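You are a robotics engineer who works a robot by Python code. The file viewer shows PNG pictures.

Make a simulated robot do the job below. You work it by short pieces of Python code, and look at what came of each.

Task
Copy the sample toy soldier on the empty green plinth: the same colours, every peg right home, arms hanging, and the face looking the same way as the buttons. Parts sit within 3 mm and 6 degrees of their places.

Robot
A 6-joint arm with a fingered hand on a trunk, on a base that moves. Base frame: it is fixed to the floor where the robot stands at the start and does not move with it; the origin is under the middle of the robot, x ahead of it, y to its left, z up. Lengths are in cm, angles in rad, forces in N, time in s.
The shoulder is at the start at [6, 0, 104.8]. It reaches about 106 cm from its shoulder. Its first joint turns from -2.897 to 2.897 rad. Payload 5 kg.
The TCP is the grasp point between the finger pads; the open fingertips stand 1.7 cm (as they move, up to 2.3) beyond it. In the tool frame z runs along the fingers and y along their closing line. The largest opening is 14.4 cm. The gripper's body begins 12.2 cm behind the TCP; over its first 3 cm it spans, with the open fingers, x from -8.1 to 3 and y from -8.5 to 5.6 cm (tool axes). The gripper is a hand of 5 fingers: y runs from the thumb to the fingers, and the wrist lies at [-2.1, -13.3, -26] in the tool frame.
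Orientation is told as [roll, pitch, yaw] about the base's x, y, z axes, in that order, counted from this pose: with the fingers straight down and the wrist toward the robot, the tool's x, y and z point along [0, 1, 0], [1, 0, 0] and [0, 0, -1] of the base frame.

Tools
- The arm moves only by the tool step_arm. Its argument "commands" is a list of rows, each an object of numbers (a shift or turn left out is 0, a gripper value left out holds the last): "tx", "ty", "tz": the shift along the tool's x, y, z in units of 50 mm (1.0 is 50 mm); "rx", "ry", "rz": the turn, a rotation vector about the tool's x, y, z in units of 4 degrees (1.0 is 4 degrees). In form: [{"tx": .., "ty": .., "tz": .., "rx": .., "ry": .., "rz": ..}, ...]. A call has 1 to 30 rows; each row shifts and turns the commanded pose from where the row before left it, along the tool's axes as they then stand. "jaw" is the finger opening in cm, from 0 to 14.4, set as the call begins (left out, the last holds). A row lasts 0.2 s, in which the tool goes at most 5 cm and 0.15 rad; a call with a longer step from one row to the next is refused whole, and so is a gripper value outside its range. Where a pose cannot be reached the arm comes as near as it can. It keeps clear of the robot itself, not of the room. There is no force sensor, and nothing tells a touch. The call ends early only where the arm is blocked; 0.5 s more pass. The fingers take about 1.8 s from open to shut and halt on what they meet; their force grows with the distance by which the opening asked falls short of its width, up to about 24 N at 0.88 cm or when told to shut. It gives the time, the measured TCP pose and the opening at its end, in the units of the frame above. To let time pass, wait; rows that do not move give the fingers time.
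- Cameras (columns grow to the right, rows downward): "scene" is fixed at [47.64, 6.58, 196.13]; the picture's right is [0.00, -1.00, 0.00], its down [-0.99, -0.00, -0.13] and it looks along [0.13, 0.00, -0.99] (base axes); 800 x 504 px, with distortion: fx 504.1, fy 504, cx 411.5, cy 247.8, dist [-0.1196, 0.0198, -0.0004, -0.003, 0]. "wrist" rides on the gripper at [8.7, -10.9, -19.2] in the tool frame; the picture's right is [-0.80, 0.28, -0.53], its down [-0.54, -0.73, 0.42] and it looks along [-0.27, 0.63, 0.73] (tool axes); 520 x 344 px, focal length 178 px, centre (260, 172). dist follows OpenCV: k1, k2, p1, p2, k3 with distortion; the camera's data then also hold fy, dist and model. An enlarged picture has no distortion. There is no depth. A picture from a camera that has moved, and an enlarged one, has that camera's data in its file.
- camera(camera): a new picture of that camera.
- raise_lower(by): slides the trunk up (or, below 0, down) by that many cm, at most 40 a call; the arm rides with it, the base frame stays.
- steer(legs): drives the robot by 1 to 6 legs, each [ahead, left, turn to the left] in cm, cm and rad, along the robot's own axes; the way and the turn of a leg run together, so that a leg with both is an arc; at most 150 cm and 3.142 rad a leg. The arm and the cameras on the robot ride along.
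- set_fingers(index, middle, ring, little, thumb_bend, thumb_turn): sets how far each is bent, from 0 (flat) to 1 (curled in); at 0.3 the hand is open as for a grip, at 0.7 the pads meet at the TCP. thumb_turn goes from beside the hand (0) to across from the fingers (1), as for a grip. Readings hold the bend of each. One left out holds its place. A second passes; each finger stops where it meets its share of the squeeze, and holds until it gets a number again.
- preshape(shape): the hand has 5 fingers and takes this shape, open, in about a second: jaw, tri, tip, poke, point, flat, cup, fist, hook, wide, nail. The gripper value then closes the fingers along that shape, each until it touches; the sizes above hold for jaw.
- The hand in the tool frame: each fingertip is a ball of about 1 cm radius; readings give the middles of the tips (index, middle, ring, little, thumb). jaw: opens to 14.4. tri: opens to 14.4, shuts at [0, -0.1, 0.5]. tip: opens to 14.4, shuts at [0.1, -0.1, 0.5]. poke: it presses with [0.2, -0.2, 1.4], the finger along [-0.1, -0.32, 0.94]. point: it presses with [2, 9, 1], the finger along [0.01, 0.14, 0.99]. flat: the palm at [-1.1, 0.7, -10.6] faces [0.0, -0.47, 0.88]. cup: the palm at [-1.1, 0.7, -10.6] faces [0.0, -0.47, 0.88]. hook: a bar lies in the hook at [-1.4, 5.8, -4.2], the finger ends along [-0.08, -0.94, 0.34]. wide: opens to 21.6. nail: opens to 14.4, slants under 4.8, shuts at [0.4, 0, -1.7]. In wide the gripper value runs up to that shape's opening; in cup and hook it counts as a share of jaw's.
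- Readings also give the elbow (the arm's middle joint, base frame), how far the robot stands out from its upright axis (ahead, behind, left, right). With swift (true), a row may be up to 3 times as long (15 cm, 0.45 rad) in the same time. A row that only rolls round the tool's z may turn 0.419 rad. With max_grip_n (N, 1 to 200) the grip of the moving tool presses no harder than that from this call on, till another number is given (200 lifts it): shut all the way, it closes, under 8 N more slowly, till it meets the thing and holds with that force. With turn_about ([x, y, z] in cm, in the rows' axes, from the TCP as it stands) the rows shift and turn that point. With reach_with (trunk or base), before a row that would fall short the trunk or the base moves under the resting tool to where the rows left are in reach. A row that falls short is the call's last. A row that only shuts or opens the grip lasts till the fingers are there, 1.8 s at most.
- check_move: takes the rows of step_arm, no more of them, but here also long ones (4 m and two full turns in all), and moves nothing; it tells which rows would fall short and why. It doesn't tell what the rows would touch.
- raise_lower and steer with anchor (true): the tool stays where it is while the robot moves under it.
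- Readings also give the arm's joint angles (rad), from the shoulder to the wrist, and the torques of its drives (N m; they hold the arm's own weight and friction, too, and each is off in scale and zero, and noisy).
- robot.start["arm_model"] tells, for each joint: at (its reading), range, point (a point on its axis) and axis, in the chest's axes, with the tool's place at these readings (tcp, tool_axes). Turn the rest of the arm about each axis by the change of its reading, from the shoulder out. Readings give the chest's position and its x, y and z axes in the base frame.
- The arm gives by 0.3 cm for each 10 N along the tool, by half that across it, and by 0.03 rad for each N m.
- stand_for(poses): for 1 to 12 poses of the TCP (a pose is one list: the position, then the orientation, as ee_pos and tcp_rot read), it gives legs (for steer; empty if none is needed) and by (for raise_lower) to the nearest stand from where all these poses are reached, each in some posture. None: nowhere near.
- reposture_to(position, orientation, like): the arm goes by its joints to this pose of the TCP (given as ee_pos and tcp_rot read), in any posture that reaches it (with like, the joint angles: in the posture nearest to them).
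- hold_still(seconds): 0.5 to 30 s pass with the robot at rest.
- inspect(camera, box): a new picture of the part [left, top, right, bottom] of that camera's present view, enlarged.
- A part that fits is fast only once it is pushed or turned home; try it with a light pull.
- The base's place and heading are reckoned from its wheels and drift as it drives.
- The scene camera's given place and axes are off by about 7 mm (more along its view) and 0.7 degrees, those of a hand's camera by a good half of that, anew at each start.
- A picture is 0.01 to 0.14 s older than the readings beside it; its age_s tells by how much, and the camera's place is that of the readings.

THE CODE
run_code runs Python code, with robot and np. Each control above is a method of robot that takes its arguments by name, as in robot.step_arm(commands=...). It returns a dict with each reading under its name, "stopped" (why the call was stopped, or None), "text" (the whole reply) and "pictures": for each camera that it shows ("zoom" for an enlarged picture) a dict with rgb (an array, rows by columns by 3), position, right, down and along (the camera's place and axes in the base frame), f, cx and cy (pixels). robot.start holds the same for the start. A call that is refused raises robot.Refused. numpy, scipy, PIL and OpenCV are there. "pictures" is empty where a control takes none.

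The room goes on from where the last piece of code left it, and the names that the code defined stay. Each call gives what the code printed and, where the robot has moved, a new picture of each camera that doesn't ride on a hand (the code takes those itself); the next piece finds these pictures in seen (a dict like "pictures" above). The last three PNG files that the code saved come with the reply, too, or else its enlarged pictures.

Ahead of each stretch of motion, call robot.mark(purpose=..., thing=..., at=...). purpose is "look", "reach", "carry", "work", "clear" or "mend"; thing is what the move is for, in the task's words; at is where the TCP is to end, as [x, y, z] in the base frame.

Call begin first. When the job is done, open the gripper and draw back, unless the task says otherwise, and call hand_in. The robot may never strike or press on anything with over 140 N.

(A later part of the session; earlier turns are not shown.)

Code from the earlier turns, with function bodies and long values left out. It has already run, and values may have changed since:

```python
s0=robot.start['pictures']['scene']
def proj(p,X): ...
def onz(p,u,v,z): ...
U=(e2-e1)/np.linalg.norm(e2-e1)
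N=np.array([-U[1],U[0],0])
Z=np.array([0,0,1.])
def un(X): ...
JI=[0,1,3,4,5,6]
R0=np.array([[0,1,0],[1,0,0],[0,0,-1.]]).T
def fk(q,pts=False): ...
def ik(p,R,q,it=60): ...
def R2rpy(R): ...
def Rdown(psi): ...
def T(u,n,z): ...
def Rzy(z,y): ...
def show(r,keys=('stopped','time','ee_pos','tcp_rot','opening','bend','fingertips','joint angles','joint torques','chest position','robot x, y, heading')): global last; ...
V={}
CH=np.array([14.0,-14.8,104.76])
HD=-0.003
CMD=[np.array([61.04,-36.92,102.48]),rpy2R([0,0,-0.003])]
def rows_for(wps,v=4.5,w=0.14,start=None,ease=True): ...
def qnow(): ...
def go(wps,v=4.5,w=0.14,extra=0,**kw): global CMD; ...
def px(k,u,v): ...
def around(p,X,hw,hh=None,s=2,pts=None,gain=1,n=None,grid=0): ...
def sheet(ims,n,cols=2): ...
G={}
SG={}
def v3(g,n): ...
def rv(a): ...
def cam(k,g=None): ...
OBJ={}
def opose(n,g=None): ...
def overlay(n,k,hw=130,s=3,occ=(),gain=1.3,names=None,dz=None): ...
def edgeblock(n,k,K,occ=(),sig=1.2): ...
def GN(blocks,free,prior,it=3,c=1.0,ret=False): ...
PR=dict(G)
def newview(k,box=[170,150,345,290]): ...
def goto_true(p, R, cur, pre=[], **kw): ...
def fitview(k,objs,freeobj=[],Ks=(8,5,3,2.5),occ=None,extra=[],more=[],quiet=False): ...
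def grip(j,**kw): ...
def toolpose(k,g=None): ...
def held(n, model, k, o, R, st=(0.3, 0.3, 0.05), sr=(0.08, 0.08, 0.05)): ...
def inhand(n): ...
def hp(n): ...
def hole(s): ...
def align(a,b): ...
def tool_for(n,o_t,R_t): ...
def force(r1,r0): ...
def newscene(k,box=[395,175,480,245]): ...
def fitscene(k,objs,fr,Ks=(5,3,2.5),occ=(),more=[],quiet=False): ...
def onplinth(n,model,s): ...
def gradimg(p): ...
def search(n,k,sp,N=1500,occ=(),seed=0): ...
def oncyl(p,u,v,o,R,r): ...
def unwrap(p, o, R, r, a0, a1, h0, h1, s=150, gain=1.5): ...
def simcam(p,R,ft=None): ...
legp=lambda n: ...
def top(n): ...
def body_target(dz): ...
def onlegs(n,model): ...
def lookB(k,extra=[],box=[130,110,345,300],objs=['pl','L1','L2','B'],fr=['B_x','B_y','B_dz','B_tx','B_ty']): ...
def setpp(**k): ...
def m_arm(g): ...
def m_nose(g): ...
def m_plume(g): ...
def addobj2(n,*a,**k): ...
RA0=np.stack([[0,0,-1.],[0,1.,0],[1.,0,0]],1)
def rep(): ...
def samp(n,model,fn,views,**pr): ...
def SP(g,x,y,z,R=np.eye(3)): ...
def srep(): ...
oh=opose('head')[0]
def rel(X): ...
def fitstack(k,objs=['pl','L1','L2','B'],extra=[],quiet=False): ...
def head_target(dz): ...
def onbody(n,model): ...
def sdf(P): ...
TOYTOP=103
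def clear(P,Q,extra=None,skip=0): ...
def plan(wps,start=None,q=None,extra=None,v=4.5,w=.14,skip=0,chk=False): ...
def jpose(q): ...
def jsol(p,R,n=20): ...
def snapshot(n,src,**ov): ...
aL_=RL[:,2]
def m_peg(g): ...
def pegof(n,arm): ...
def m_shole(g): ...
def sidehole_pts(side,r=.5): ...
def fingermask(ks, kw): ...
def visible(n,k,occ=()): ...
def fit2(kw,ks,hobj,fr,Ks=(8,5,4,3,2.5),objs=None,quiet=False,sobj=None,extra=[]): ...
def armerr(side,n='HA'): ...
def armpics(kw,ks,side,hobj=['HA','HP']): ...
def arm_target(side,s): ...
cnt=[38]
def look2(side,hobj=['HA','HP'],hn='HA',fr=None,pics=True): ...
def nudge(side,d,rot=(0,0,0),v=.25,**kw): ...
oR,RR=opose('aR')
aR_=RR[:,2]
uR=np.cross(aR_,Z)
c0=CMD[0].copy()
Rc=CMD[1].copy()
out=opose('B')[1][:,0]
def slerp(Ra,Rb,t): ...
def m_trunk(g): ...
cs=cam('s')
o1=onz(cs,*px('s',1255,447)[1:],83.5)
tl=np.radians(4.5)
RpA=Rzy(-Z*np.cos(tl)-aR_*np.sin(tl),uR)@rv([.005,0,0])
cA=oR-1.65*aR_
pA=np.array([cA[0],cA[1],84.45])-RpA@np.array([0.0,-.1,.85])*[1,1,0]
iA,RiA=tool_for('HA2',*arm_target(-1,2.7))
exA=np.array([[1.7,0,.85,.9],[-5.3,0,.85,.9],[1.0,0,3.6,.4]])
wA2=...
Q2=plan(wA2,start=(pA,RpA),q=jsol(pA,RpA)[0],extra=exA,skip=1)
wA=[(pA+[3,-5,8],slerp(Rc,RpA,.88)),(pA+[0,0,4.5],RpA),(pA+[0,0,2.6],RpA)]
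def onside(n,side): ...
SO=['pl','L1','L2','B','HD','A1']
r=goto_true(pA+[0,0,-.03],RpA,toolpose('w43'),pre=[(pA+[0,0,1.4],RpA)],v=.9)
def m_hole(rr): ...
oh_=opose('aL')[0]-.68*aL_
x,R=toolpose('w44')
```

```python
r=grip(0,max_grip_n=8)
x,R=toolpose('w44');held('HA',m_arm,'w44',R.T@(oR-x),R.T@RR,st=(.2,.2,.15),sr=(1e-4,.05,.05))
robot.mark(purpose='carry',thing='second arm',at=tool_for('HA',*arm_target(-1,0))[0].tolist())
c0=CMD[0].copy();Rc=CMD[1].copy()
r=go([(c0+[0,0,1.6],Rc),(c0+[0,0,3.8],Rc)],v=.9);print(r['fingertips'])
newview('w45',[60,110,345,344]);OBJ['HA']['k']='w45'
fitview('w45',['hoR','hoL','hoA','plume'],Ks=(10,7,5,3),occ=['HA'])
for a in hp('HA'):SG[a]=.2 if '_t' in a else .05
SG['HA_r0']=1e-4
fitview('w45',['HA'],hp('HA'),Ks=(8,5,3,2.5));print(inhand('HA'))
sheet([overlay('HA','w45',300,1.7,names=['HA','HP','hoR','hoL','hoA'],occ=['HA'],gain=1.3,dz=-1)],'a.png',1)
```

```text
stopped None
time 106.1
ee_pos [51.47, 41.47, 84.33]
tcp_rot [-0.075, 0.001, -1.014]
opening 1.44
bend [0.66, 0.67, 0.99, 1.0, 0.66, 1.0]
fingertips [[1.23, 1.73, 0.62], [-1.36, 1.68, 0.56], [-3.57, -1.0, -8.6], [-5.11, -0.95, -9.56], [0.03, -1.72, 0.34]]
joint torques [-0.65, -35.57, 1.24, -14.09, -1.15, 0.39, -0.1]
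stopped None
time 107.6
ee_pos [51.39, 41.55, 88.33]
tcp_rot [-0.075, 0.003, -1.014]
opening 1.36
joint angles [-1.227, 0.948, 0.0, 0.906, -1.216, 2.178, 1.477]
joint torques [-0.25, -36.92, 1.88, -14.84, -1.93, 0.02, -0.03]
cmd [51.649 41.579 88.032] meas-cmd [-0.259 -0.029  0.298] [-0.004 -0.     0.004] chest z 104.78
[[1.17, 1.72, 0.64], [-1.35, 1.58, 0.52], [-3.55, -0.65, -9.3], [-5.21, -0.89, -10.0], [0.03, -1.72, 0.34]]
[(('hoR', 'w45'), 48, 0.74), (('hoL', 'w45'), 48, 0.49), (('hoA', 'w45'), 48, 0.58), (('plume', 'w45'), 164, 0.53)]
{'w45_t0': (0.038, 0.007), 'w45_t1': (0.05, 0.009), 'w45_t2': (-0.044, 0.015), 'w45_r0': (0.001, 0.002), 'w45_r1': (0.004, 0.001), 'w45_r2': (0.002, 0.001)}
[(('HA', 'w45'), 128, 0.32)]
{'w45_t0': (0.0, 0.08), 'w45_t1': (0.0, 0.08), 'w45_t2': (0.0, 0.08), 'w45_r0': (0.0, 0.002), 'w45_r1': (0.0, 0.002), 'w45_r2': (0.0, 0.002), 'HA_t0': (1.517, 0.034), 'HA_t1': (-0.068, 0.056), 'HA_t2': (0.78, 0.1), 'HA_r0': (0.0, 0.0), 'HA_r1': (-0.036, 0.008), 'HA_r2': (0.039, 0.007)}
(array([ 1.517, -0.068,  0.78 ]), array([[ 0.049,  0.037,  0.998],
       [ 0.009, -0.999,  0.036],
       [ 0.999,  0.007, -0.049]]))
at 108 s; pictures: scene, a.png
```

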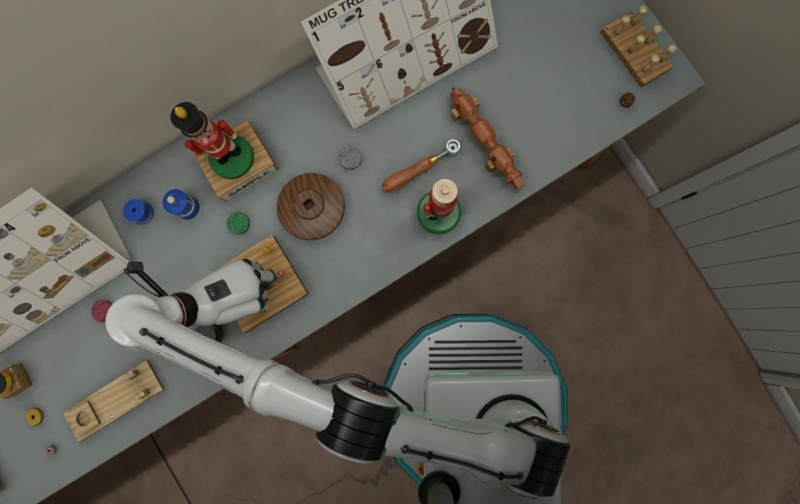

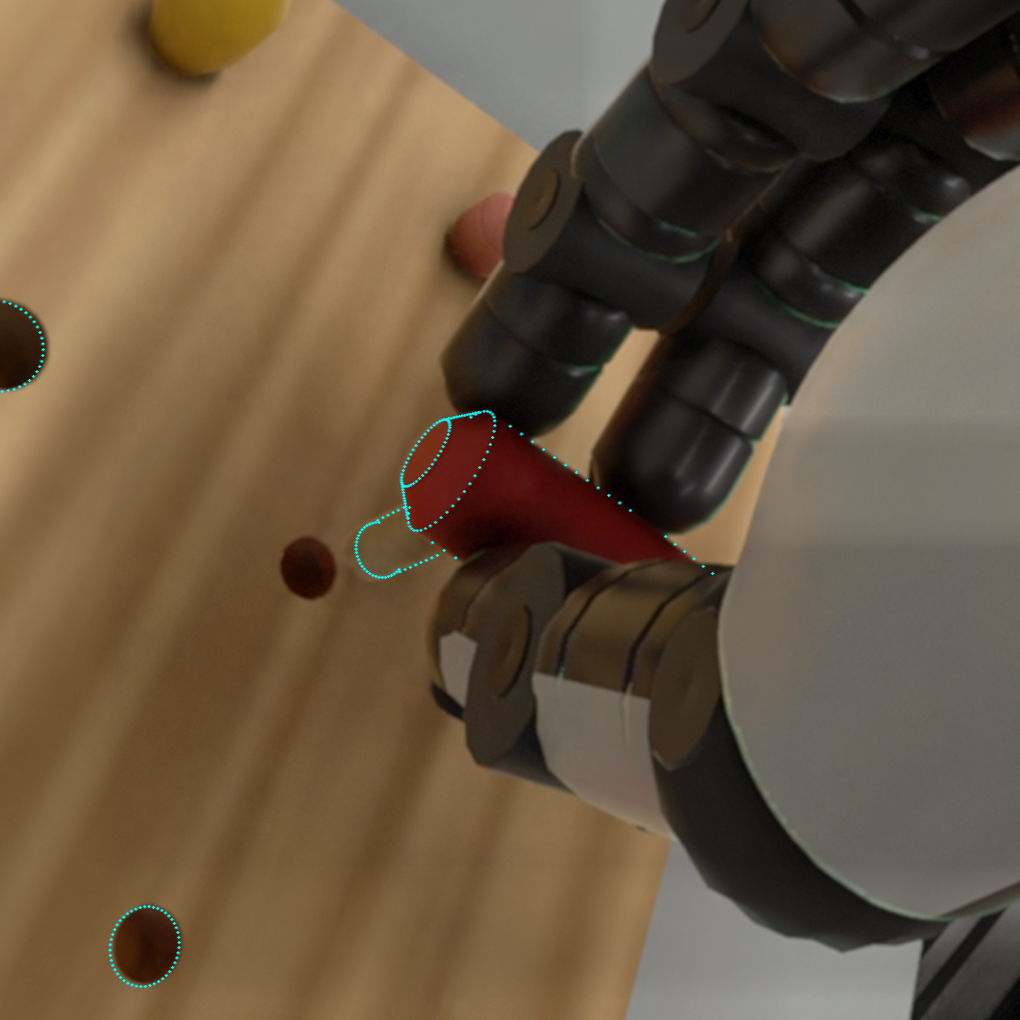

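```python
SG['HA_r0']=.05;SG['HA_r1']=.02
fitview('w45',['HA','HP'],hp('HA'),Ks=(6,4,3,2.5),occ=['HA']);print(inhand('HA'))
iA,RiA=tool_for('HA',*arm_target(-1,3.0));print(iA,R2rpy(RiA))
c0=CMD[0].copy();Rc=CMD[1].copy();out=opose('B')[1][:,0]
wA2=[(T(14,62,105),slerp(Rc,RiA,.3)),(T(34,61,112),slerp(Rc,RiA,.62)),(iA-out*2+[0,0,12],slerp(Rc,RiA,.9)),(iA-out*2+[0,0,2],RiA),(iA+[0,0,.1],RiA)]
TOYR=2.9;plan(wA2,extra=exA,chk=True)
r=go(wA2);print(r['fingertips'])
kw,ks='w46','sv46';cnt[0]=47
newview(kw,[60,110,360,344]);OBJ['HA']['k']=kw;newscene(ks,[400,150,500,240])
sheet([overlay('B',kw,450,1.0,names=['HA','HP']+SO,occ=['HA']+SO,gain=1.3,dz=4),overlay('HA',ks,180,2.5,names=['HA','HP']+SO,occ=['HA']+SO,dz=0)],'a.png',2)
```

```text
[(('HA', 'w45'), 127, 0.42), (('HP', 'w45'), 46, 0.35)]
{'w45_t0': (0.0, 0.08), 'w45_t1': (0.0, 0.08), 'w45_t2': (0.0, 0.08), 'w45_r0': (0.0, 0.002), 'w45_r1': (-0.0, 0.002), 'w45_r2': (0.0, 0.002), 'HA_t0': (1.49, 0.032), 'HA_t1': (0.001, 0.052), 'HA_t2': (0.895, 0.094), 'HA_r0': (0.049, 0.005), 'HA_r1': (-0.008, 0.003), 'HA_r2': (0.019, 0.005)}
(array([1.49 , 0.001, 0.895]), array([[ 0.077,  0.016,  0.997],
       [-0.041, -0.999,  0.02 ],
       [ 0.996, -0.043, -0.076]]))
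[73.827 -6.313 94.742] [ 1.495 -0.021  0.54 ]
rows 21 max err 0.00 max dq 0.49 min|q5| 0.76 end [ 0.353  0.91   1.538  0.64   2.086 -1.668]
{'board': (3.6, 0, 23), 'plume': (4.8, 0, 0), 'toy': (0.9, 20, 23), 'trunk': (0.8, 20, 11)}
every row is in reach
fingertips at the last pose, as now bent (base frame): [[74.8, -4.9, 96.2], [74.9, -5.1, 93.7], [78.1, -14.8, 92.1], [78.5, -15.6, 90.5], [72.1, -6.9, 94.9]]
stopped None
time 113.1
ee_pos [73.75, -6.15, 95.02]
tcp_rot [1.495, -0.021, 0.54]
opening 0.0
joint angles [0.353, 0.897, 0.0, 1.553, 0.642, 2.084, -1.669]
joint torques [-0.23, -34.15, 1.61, -10.42, 2.4, 2.85, -0.29]
cmd [73.827 -6.313 94.842] meas-cmd [-0.077  0.163  0.178] [0. 0. 0.] chest z 104.77
[[1.18, 0.62, 0.46], [-1.19, 0.69, 0.55], [-3.52, -0.67, -9.26], [-5.21, -0.89, -10.0], [-0.02, -0.56, 0.3]]
at 113 s; pictures: scene, a.png
```

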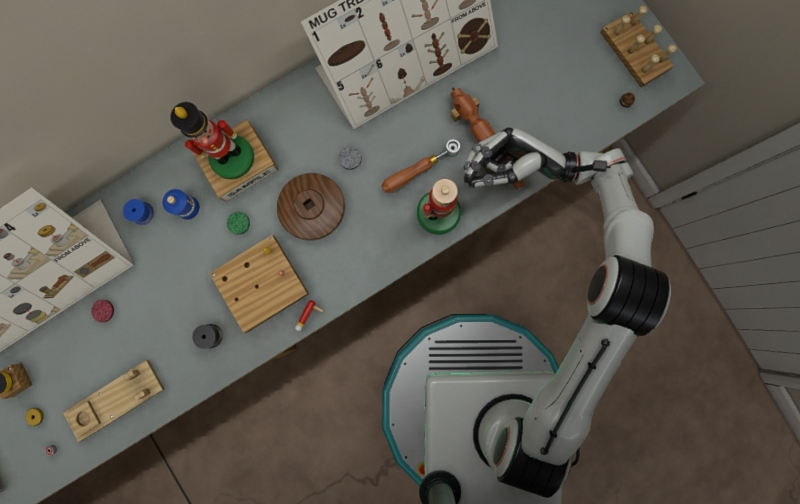

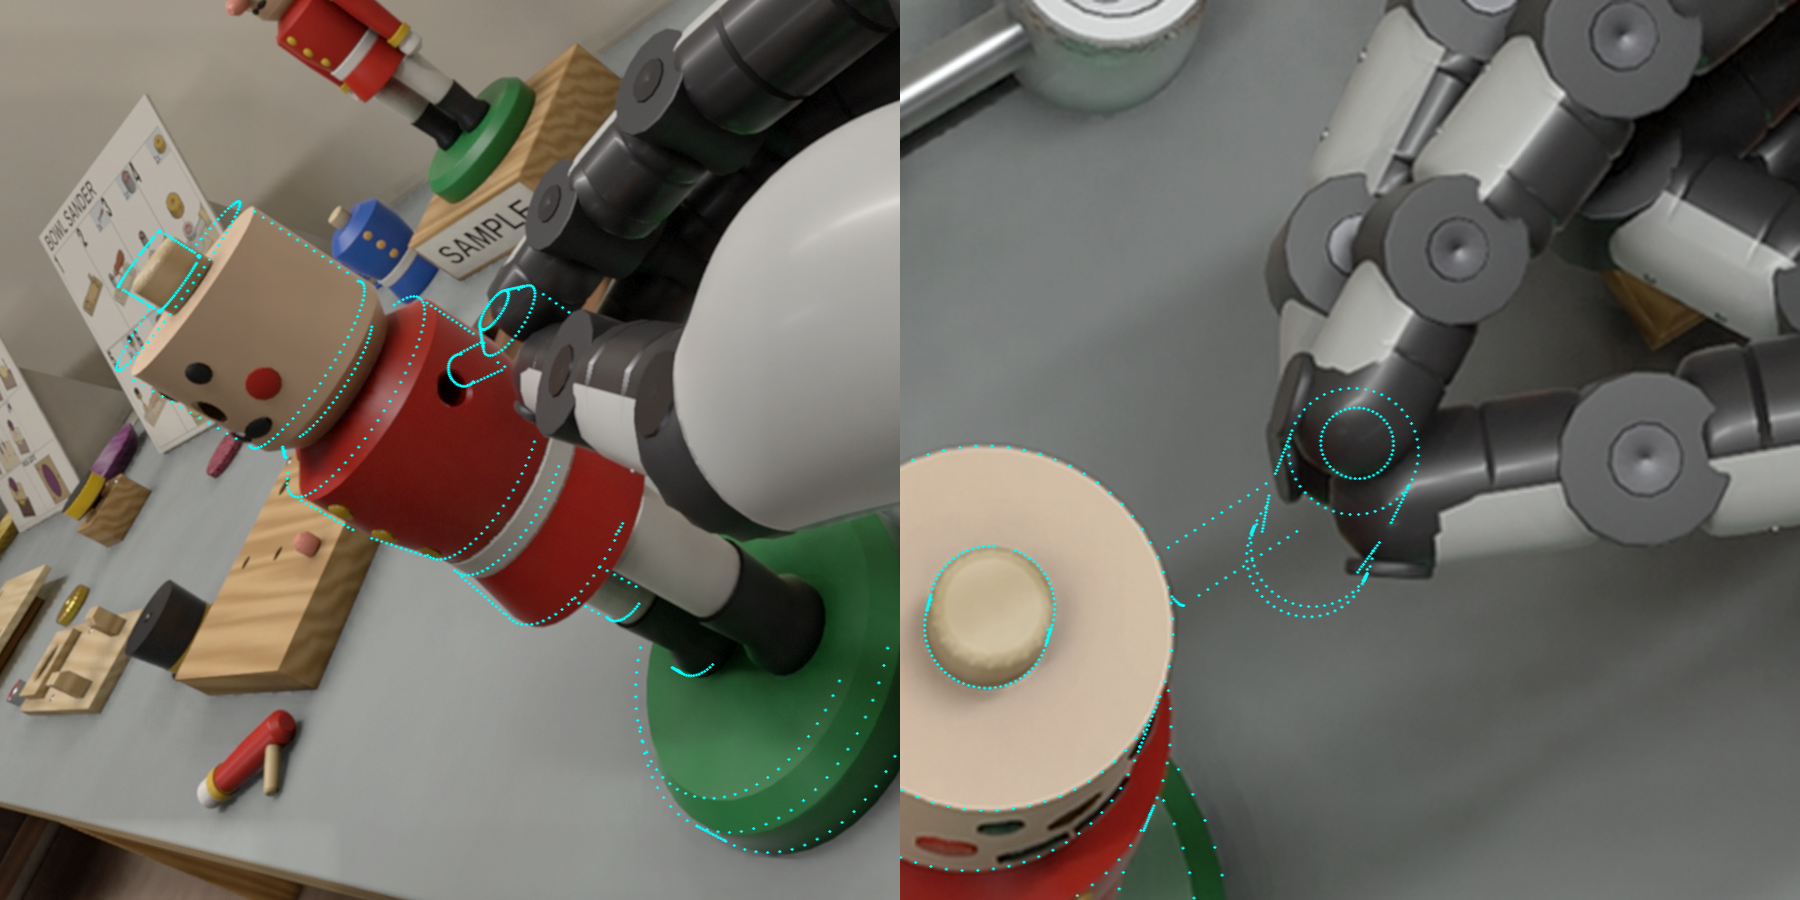

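```python
newscene('s9',[195,225,345,350])
Xd=onz(cam('s9'),*proj(cam('s'),onz(s0,307,315,81))[0],81);print(Xd,un(Xd))
sheet([around(cam('s9'),T(-2,62,82),330,s=1.3,gain=1.3,pts=[(lambda v:(v[1][v[3]],(0,255,255)))(visible(n,'s9')) for n in('nose','plume','hat')]),around(cam('s9'),Xd,140,s=3,gain=1.3,grid=50)],'a.png',2)
fitview('w46',SO,Ks=(14,10,6,4,3))
around(cam('w46'),Xd,110,s=5,gain=1.3,grid=50,n='b.png')
```

```text
[46.972 30.363 81.   ] [-0.396 55.93  81.   ]
[(('pl', 'w46'), 95, 0.17), (('L1', 'w46'), 47, 0.19), (('L2', 'w46'), 6, 0.19), (('B', 'w46'), 191, 0.9), (('HD', 'w46'), 220, 0.38), (('A1', 'w46'), 12, 0.5)]
{'w46_t0': (-0.089, 0.011), 'w46_t1': (0.035, 0.013), 'w46_t2': (0.32, 0.005), 'w46_r0': (0.002, 0.001), 'w46_r1': (0.001, 0.0), 'w46_r2': (0.001, 0.002)}
at 113 s; pictures: a.png, b.png
```

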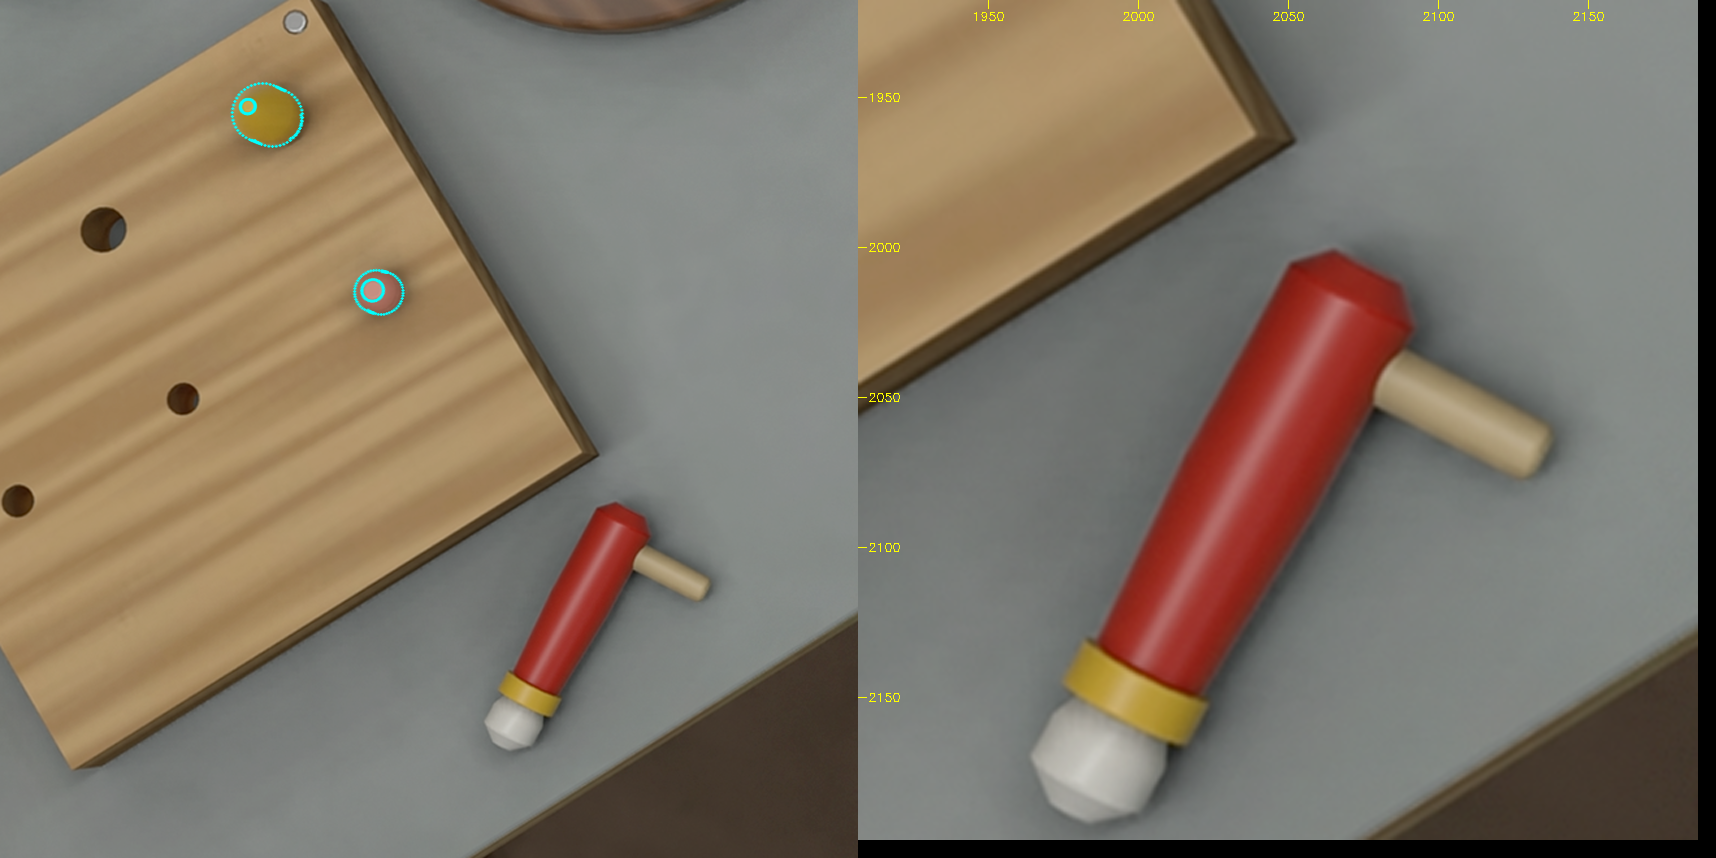

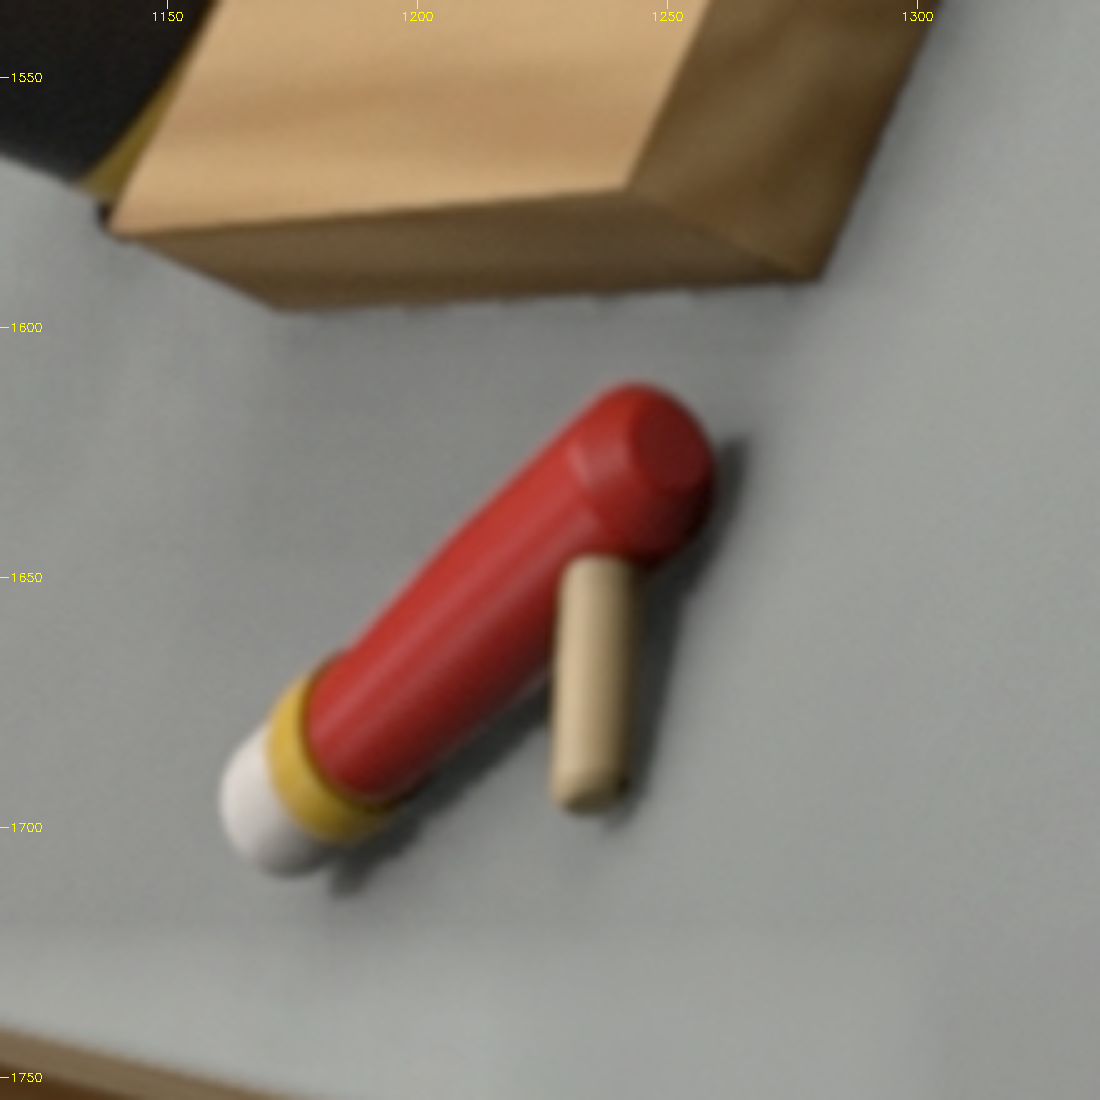

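```python
az=np.radians(-29);o=onz(cam('s9'),2072,2017,81)
def dpose(g):
    R=rv([0,0,g['D_a']])@rv([g['D_r'],0,0])@np.stack([[0,-1.,0],[0,0,-1.],[1.,0,0]],1)
    return np.array([g['D_x'],g['D_y'],g['zt']+g['D_dz']]),R
OBJ['D']=dict(m=m_arm,pose=dpose,views=[]);setpp(D_x=(o[0],1),D_y=(o[1],1),D_dz=(.88,.01),D_a=(az,.2),D_r=(np.radians(9.6),.01));pegof('DP','D')
print(np.linalg.det(dpose(G)[1]),dpose(G)[1])
search('D','s9',{'D_x':.3,'D_y':.3,'D_a':.06},N=900)
fitscene('s9',['D','DP'],['D_x','D_y','D_a','D_r'],occ=['D'])
oD,RD=opose('D');aD=RD[:,2];pD=np.cross(aD,Z);print(oD,un(oD),aD,pD,RD[:,0])
sheet([overlay('D','s9',140,3,names=['D','DP'],occ=['D']),overlay('D','w46',105,4,names=['D','DP'],occ=['D'])],'a.png',2)
gp=oD-5.55*aD;print(un(gp))
for lean in(0,10,20,30,-10,-20):
    l=np.radians(lean);R=Rzy(-Z*np.cos(l)+aD*np.sin(l),pD);print('fingers on peg side, lean',lean,[np.round(s,2).tolist() for s in jsol(gp+[0,0,0],R,30)])
R=Rzy(-Z,-pD);print('thumb on peg side',[np.round(s,2).tolist() for s in jsol(gp,R)])
oB,RB=opose('B');out=-RB[:,0];nb=np.cross(Z,out)
for lean in(0,15,30):
    l=np.radians(lean);R=Rzy(-Z*np.cos(l)-nb*np.sin(l),-out);print('insert',lean,[np.round(s,2).tolist() for s in jsol(oB+[0,0,6.15]+out*5+nb*4.9,R)])
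```

```text
1.0 [[-0.478  0.081  0.875]
 [-0.862  0.146 -0.485]
 [-0.167 -0.986  0.   ]]
search 2.7239812425300363 [48.583 29.488 -0.488]
[(('D', 's9'), 312, 0.37), (('DP', 's9'), 72, 0.52)]
{'D_x': (48.556, 0.005), 'D_y': (29.494, 0.006), 'D_a': (-0.487, 0.002), 'D_r': (0.167, 0.01)}
[48.556 29.494 80.996] [ 1.187 56.799 80.996] [ 0.884 -0.468  0.   ] [-0.468 -0.884  0.   ] [-0.461 -0.872 -0.166]
[-3.636 54.054 80.996]
fingers on peg side, lean 0 [[-1.13, 0.84, 1.28, -0.65, 2.04, 2.5], [-1.13, 0.84, 1.28, -2.43, -2.04, 0.72]]
fingers on peg side, lean 10 [[-1.2, 0.87, 1.27, -0.76, 2.06, 2.64], [-1.2, 0.87, 1.27, -2.52, -2.06, 0.88]]
fingers on peg side, lean 20 [[-1.27, 0.91, 1.23, -0.89, 2.11, 2.75], [-1.27, 0.91, 1.23, -2.58, -2.11, 1.06]]
fingers on peg side, lean 30 [[-1.32, 0.96, 1.19, -1.03, 2.19, 2.84], [-1.32, 0.96, 1.19, -2.62, -2.19, 1.24]]
fingers on peg side, lean -10 [[-1.07, 0.84, 1.29, -0.56, 2.05, 2.34], [-1.07, 0.84, 1.29, -2.33, -2.05, 0.58]]
fingers on peg side, lean -20 [[-1.0, 0.86, 1.28, -0.49, 2.09, 2.17], [-1.0, 0.86, 1.28, -2.21, -2.09, 0.45]]
thumb on peg side [[-1.06, 0.24, 2.28, 2.57, 0.04, -2.61], [-1.06, 0.24, 2.28, -0.55, -0.04, 0.54]]
insert 0 [[-0.06, 0.68, 1.19, -0.11, 1.99, -2.82], [-0.06, 0.68, 1.19, -1.94, -1.99, 1.63]]
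insert 15 [[-0.1, 0.91, 0.84, -0.45, 2.43, -2.86], [-0.1, 0.91, 0.84, -1.73, -2.43, 2.15]]
insert 30 []
at 113 s; pictures: a.png
```

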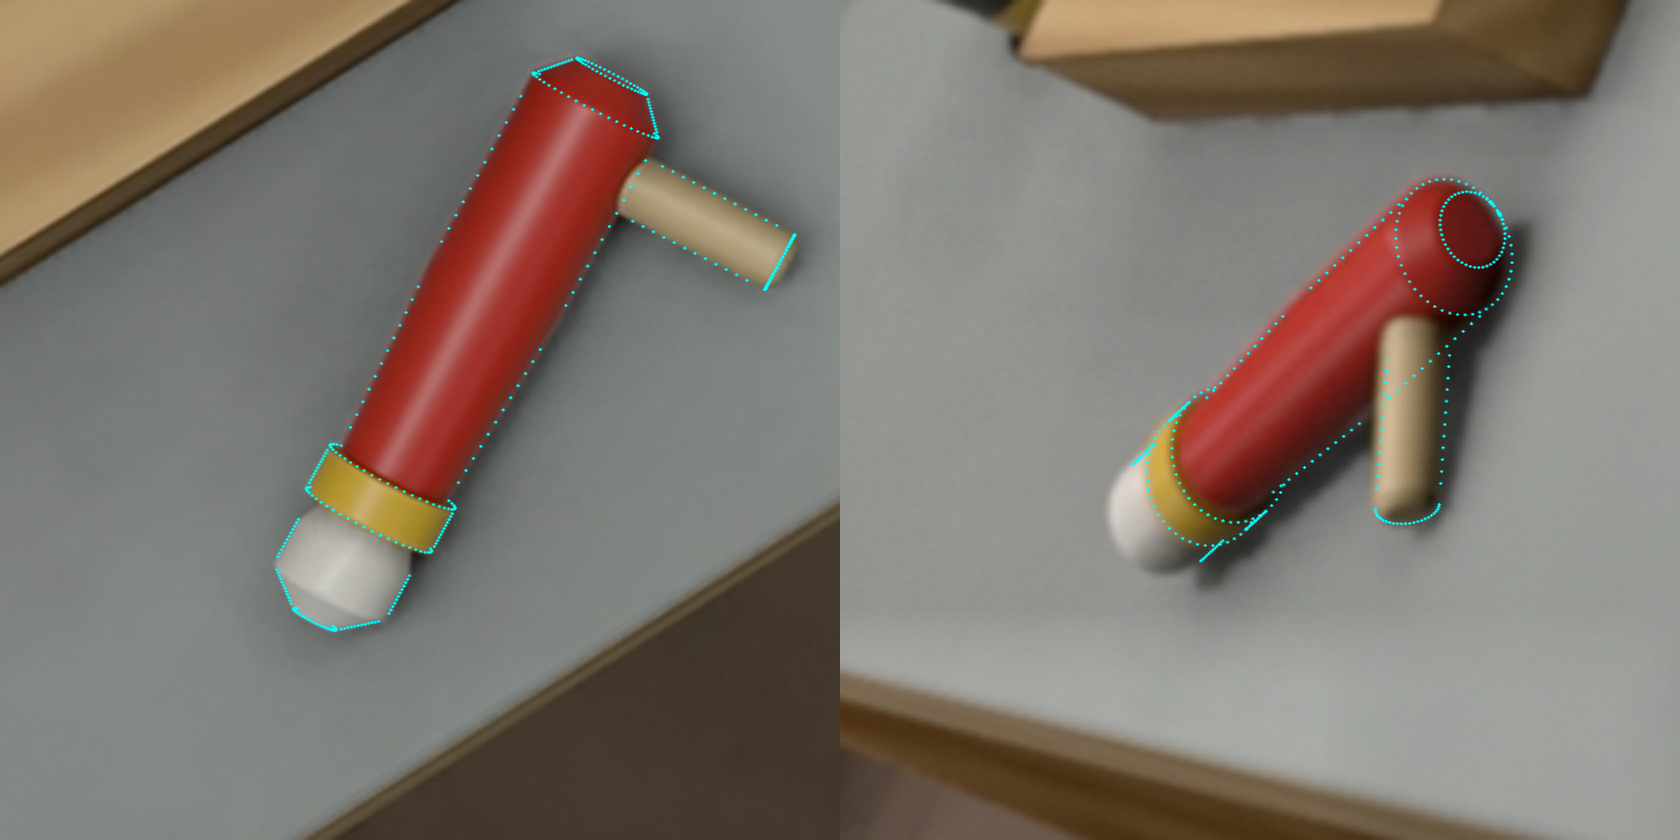

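```python
import inspect as _i
r=robot.camera(camera='scene')
from PIL import Image
Image.fromarray(r['pictures']['scene']['rgb']).save('/tmp/sc.png')
print(r['text'])
```

```text
taken
at 113 s; pictures: sc.png
```

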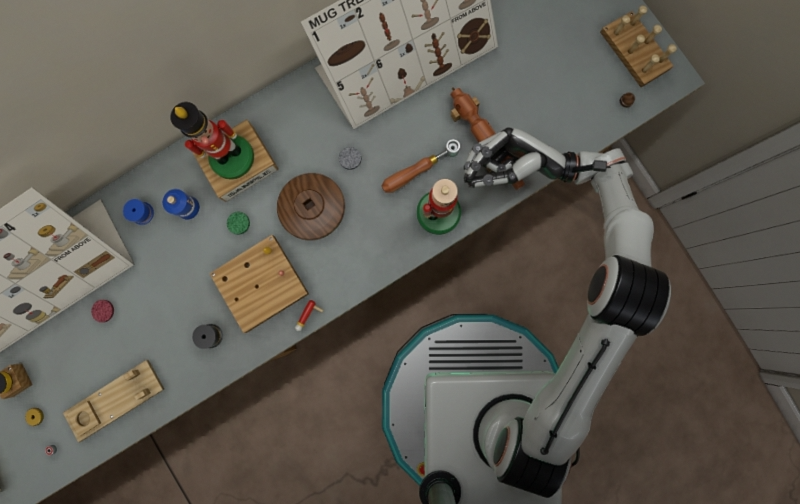

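```python
a=robot.inspect(camera='scene',box=[200,225,340,345])['pictures']['zoom']['rgb'];Image.fromarray(a).save('/tmp/a.png')
a=robot.inspect(camera='scene',box=[400,125,540,245])['pictures']['zoom']['rgb'];Image.fromarray(a).save('/tmp/b.png')
a=robot.inspect(camera='scene',box=[150,90,290,210])['pictures']['zoom']['rgb'];Image.fromarray(a).save('/tmp/c.png')
print(robot.start['arm_model'])
```

```text
{'at': [0.71698, -0.1871, 0.0, 2.14309, 0.37193, 0.89291, -1.30708], 'range': [[-2.86234, 2.86234], [-1.46608, 2.05949], [0.0, 0.0], [0.03491, 2.56563], [-2.86234, 2.86234], [-2.86234, 2.86234], [-3.00197, 3.00197]], 'point': [[5.97, 0.01, -17.14], [5.97, 0.01, 0.03], [4.47, 1.31, 10.45], [3.89, 1.81, 35.51], [14.17, -7.15, 34.21], [33.66, -24.15, 23.73], [37.88, -24.15, 18.14]], 'axis': [[0.0003, -0.0001, -1.0], [0.6572, 0.7538, 0.0002], [0.0, 0.0, 0.0], [0.6572, 0.7538, 0.0002], [0.6986, -0.609, -0.3755], [0.9686, 0.2258, 0.104], [0.6021, 0.0, -0.7984]], 'slides': [False, False, False, False, False, False, False], 'tcp': [47.0, -22.02, -2.28], 'tool_axes': [[0.0, 1.0, 0.0], [1.0, 0.0, 0.0003], [0.0003, 0.0, -1.0]]}
at 113 s; pictures: a.png, b.png, c.png
```

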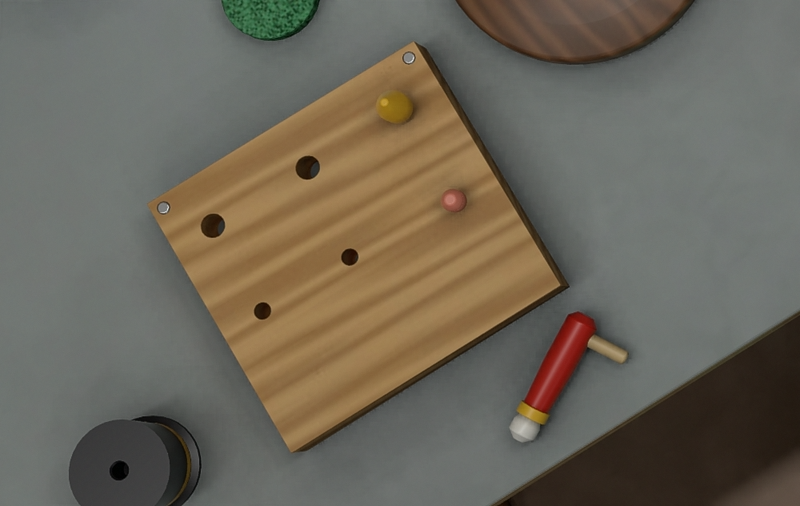

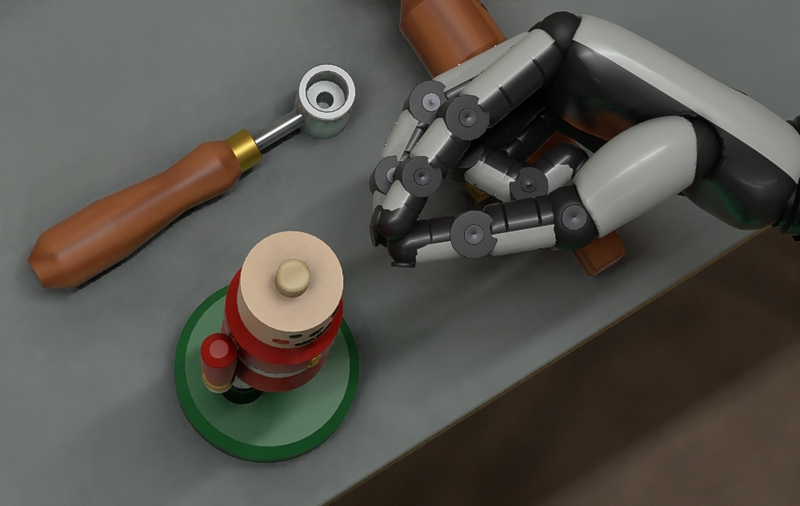

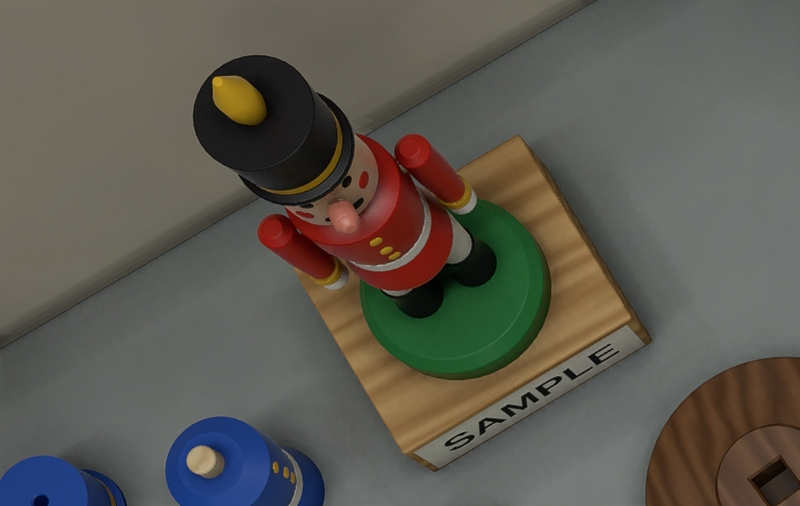

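```python
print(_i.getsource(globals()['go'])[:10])
Z=np.array([0,0,1.]);oB,RB=opose('B');outR=-RB[:,0];print('B',oB,outR,un(oB))
np.set_printoptions(precision=2,suppress=True,linewidth=160)
ot,Rt=arm_target(-1,0);pegR=ot-Rt[:,2]*.68;back=np.cross(Z,outR);print('pegR',pegR,'back',back)
def ls(name,p,R):
    print(name,[np.round(q,2).tolist() for q in jsol(np.array(p,float),R)])
ls('pick2',gp+[0,0,1],Rzy(-Z,pD))
ls('ins2',pegR+back*4.87,Rzy(-Z,-outR))
for ps in(33,63,93,123,153,183):ls(f'nosepick{ps}',[55.15,36.24,84],Rdown(ps))
oH,RH=opose('HD');nh=oH+Z*2.58-back*3.6;print('nose at',nh)
for t in(0,15,30,45):
    ls(f'noseins{t}',nh,Rzy(back*np.cos(np.radians(t))-Z*np.sin(np.radians(t)),-outR))
for ps in(0,30,50,90,123,160):
    ls(f'hatpick{ps}',[40.71,53.38,83],Rdown(ps));ls(f'hatplace{ps}',oH+Z*7,Rdown(ps))
print(qnow(),CH,HD)
print({k:round(float(G[k]),3) for k in G if k.startswith(('a_','g_','n_','f_','t_','h_','b_'))})
```

```text
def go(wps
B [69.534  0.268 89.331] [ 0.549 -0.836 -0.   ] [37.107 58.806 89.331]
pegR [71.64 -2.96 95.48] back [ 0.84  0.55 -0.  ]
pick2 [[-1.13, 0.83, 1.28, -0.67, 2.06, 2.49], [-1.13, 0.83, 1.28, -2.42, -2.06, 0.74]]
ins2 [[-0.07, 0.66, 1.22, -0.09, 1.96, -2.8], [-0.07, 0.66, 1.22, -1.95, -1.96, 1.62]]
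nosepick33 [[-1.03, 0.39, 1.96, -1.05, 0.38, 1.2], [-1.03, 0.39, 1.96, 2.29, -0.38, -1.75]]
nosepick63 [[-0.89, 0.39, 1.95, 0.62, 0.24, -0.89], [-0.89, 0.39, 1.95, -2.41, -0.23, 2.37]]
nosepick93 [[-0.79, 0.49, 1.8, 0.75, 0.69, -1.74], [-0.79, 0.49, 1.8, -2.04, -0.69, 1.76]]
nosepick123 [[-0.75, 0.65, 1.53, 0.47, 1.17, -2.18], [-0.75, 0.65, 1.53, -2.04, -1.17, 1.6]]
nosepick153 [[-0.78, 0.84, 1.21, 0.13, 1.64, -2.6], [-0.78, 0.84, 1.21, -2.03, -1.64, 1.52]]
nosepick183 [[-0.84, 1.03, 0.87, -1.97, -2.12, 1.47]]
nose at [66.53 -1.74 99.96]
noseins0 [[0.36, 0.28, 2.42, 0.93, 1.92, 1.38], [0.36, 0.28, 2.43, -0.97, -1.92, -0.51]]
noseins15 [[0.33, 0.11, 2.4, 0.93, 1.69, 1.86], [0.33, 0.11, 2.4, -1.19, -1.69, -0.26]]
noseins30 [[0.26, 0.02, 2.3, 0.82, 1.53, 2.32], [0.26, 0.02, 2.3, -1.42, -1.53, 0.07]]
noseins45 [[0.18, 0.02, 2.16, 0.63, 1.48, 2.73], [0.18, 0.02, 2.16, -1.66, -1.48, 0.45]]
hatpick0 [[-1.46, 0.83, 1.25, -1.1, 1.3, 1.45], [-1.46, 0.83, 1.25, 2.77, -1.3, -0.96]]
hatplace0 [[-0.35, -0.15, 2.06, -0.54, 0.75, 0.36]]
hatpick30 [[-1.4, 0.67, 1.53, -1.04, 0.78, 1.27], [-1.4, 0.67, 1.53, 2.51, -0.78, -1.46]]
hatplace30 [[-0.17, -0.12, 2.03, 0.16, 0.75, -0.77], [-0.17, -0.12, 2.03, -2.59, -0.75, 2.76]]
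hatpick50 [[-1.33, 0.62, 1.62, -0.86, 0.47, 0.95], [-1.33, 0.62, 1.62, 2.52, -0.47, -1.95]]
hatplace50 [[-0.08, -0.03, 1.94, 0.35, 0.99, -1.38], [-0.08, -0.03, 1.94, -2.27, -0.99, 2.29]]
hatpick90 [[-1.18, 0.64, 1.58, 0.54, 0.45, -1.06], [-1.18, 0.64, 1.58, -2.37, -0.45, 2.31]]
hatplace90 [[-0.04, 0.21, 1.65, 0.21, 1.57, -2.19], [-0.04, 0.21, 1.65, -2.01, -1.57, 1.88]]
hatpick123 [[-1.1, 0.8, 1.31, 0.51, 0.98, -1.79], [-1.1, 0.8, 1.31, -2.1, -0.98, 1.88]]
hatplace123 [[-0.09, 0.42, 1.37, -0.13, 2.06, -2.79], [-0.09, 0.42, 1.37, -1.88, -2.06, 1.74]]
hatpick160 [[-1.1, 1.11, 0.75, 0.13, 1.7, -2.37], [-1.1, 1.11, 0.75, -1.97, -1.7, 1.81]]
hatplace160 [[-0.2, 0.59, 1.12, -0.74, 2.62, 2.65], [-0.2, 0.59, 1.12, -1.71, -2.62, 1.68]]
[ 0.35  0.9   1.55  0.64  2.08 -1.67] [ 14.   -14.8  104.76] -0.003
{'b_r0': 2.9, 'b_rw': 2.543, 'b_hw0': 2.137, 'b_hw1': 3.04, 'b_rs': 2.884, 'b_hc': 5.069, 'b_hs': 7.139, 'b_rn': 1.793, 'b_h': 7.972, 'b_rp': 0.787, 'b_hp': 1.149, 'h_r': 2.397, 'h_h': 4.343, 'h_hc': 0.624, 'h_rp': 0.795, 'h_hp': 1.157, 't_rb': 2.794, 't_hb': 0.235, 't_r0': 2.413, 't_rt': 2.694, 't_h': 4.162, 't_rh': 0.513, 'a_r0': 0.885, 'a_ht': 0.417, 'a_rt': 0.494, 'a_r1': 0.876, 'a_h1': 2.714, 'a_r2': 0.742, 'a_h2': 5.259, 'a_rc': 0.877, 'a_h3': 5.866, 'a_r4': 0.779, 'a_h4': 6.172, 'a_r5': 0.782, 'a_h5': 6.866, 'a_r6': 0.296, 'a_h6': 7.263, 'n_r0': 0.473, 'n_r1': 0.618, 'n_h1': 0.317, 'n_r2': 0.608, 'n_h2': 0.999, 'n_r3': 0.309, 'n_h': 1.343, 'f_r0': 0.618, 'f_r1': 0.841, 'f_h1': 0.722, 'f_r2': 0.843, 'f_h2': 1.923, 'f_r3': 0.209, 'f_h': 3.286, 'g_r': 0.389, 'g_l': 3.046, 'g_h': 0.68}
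at 113 s; pictures: none, as the robot has not moved
```

```python
import dis
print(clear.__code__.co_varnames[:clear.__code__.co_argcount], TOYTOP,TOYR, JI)
U_=np.array([.537,-.844,0]);N_=np.array([.844,.537,0])
def jpath(q0,q1,n=13):
    P=[];Q=[]
    for t in np.linspace(0,1,n):
        q=q0+(q1-q0)*t;p,R=jpose(q);P.append((p,R));Q.append(np.r_[q,0,0]);print(round(t,2),p,un(p)[:2],'z',R[:,2],'cam',p+R@[8.7,-10.9,-19.2])
    clear(P,np.array(Q),None,0)
p1=CMD[0]+U_*2-N_*3+Z*17
Q=plan([(CMD[0]+U_*1.5+Z*4,CMD[1]),(p1,CMD[1])]);q0=Q[-1,:6]
hov=gp+Z*24-N_*2
S=jsol(hov,Rzy(-Z,pD));print(S)
jpath(q0,S[-1])
```

```text
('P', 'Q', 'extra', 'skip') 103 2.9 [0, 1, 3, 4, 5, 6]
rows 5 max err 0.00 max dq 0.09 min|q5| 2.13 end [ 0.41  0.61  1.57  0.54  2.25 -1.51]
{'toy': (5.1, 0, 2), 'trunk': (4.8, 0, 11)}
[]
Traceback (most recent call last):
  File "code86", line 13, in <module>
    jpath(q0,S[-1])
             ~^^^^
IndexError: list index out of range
at 113 s; pictures: none, as the robot has not moved
```

```python
for dz in(6,10,14,18,22):
    for lean in(0,15,30):
        R=rv(aD*np.radians(lean))@Rzy(-Z,pD)
        print(dz,lean,R[:,2],[np.round(q,2).tolist() for q in jsol(gp+Z*dz,R,30) if q[4]<0])
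print(pD,aD,gp,np.round(opose('D')[1],3))
```

```text
6 0 [ 0.  0. -1.] [[-1.44, 1.57, 0.68, -2.17, -0.84, 0.61], [-1.44, 1.57, 0.68, -0.57, -2.73, 2.21]]
6 15 [ 0.12  0.23 -0.97] [[-1.44, 1.34, 0.99, -2.43, -0.34, 0.36]]
6 30 [ 0.23  0.44 -0.87] []
10 0 [ 0.  0. -1.] [[-1.44, 1.52, 0.65, -2.09, -0.96, 0.7], [-1.44, 1.52, 0.65, -0.65, -2.61, 2.13]]
10 15 [ 0.12  0.23 -0.97] [[-1.44, 1.29, 0.96, -2.38, -0.45, 0.41]]
10 30 [ 0.23  0.44 -0.87] [[-1.45, 1.09, 1.24, -2.57, -0.01, 0.24]]
14 0 [ 0.  0. -1.] [[-1.44, 1.49, 0.6, -1.98, -1.11, 0.8], [-1.44, 1.49, 0.6, -0.76, -2.46, 2.03]]
14 15 [ 0.12  0.23 -0.97] [[-1.44, 1.25, 0.91, -2.33, -0.57, 0.47]]
14 30 [ 0.23  0.44 -0.87] [[-1.45, 1.04, 1.19, -2.53, -0.13, 0.29]]
18 0 [ 0.  0. -1.] [[-1.44, 1.47, 0.54, -1.83, -1.3, 0.96], [-1.44, 1.47, 0.54, -0.91, -2.27, 1.88]]
18 15 [ 0.12  0.23 -0.97] [[-1.44, 1.23, 0.85, -2.26, -0.7, 0.54]]
18 30 [ 0.23  0.44 -0.87] [[-1.45, 1.01, 1.13, -2.49, -0.25, 0.33]]
22 0 [ 0.  0. -1.] [[-1.44, 1.46, 0.46, -1.49, -1.66, 1.3], [-1.44, 1.46, 0.46, -1.24, -1.91, 1.55]]
22 15 [ 0.12  0.23 -0.97] [[-1.44, 1.21, 0.78, -2.18, -0.84, 0.62], [-1.44, 1.21, 0.78, -0.58, -2.73, 2.22]]
22 30 [ 0.23  0.44 -0.87] [[-1.45, 0.99, 1.06, -2.43, -0.37, 0.39]]
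[-0.47 -0.88  0.  ] [ 0.88 -0.47  0.  ] [43.65 32.09 81.  ] [[-0.46  0.08  0.88]
 [-0.87  0.15 -0.47]
 [-0.17 -0.99  0.  ]]
at 113 s; pictures: none, as the robot has not moved
```

```python
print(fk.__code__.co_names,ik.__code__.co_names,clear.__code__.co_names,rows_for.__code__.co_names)
import types
used=set()
for k,v in list(globals().items()):
    if isinstance(v,types.FunctionType) and v.__globals__ is globals():
        def names(c):
            s={i.argval for i in dis.get_instructions(c) if i.opname in('LOAD_GLOBAL','LOAD_NAME')}
            for x in c.co_consts:
                if isinstance(x,types.CodeType):s|=names(x)
            return s
        used|=names(v.__code__)
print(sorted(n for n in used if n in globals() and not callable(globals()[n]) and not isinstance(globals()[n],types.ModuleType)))
q0=np.array(robot.start['arm_model']['at'])[JI]
print(jpose(qnow())[0],last['ee_pos'])
```

```text
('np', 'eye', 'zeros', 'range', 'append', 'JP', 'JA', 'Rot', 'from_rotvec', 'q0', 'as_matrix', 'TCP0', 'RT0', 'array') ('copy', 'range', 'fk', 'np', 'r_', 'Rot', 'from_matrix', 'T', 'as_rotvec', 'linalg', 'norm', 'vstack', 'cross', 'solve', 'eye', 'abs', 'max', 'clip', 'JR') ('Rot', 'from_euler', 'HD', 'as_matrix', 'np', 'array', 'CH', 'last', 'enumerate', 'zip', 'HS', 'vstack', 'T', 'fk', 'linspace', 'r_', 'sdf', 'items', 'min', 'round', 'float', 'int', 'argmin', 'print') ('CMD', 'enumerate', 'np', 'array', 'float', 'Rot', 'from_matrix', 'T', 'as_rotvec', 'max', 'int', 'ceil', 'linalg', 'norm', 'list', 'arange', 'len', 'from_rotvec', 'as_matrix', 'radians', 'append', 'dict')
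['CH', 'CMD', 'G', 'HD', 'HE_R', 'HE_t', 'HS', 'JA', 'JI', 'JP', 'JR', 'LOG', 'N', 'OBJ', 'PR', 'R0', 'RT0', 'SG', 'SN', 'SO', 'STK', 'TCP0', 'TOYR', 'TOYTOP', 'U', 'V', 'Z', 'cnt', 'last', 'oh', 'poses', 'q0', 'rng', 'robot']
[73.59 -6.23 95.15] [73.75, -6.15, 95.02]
at 113 s; pictures: none, as the robot has not moved
```

```python
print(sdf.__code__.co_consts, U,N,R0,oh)
pUp=CMD[0]+U*2-N*3+Z*17
Q=plan([(CMD[0]+U*1.5+Z*4,CMD[1]),(pUp,CMD[1])]);qA=Q[-1,:6]
for dz in(10,14,18,22):
    print(dz,[np.round(q,2).tolist() for q in jsol(gp+Z*dz,Rzy(-Z,pD),30) if q[4]<0])
qB=[q for q in jsol(gp+Z*16,Rzy(-Z,pD),30) if q[4]<0][0]
jpath(qA,qB)
```

```text
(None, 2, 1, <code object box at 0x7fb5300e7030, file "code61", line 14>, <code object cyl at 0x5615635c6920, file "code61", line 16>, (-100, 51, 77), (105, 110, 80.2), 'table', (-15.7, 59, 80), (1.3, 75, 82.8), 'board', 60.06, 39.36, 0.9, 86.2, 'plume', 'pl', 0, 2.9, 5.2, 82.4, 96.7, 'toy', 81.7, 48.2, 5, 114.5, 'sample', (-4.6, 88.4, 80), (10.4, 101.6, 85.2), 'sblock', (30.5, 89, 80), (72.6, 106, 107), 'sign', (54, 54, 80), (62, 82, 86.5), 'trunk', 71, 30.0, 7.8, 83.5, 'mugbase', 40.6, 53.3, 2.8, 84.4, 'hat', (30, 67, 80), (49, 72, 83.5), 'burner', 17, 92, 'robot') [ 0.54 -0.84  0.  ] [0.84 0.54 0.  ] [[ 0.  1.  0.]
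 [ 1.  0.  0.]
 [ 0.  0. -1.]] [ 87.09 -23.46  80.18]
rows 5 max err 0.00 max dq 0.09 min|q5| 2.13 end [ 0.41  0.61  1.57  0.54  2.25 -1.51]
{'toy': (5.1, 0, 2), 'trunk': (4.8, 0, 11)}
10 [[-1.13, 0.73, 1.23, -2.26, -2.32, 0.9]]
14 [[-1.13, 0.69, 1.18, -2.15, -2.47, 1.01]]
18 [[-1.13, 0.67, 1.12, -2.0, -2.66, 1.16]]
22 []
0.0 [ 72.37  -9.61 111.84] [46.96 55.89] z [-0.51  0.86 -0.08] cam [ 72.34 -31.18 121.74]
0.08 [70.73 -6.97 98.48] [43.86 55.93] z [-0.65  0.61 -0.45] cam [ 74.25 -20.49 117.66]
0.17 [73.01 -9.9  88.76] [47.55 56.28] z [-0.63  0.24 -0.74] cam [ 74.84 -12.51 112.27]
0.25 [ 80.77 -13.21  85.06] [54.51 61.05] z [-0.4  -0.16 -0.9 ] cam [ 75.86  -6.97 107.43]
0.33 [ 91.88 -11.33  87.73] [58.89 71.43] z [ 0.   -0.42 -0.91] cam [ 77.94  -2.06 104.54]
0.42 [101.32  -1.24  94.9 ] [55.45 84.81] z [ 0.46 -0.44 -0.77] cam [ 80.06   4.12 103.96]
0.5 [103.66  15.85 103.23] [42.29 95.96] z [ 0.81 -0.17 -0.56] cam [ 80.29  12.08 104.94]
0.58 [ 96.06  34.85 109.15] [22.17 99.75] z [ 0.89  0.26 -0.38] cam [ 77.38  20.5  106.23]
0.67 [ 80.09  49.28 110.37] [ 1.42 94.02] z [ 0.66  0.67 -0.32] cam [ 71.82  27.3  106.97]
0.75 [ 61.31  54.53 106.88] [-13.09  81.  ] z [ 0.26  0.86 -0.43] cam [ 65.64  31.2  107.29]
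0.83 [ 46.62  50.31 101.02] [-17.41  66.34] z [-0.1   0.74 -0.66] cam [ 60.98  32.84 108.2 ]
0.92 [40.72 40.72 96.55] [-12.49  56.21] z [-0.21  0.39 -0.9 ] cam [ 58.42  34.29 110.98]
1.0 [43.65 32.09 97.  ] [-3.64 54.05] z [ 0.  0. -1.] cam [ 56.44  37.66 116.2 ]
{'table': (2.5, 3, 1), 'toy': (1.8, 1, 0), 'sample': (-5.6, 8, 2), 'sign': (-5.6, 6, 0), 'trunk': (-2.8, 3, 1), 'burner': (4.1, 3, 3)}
at 113 s; pictures: none, as the robot has not moved
```

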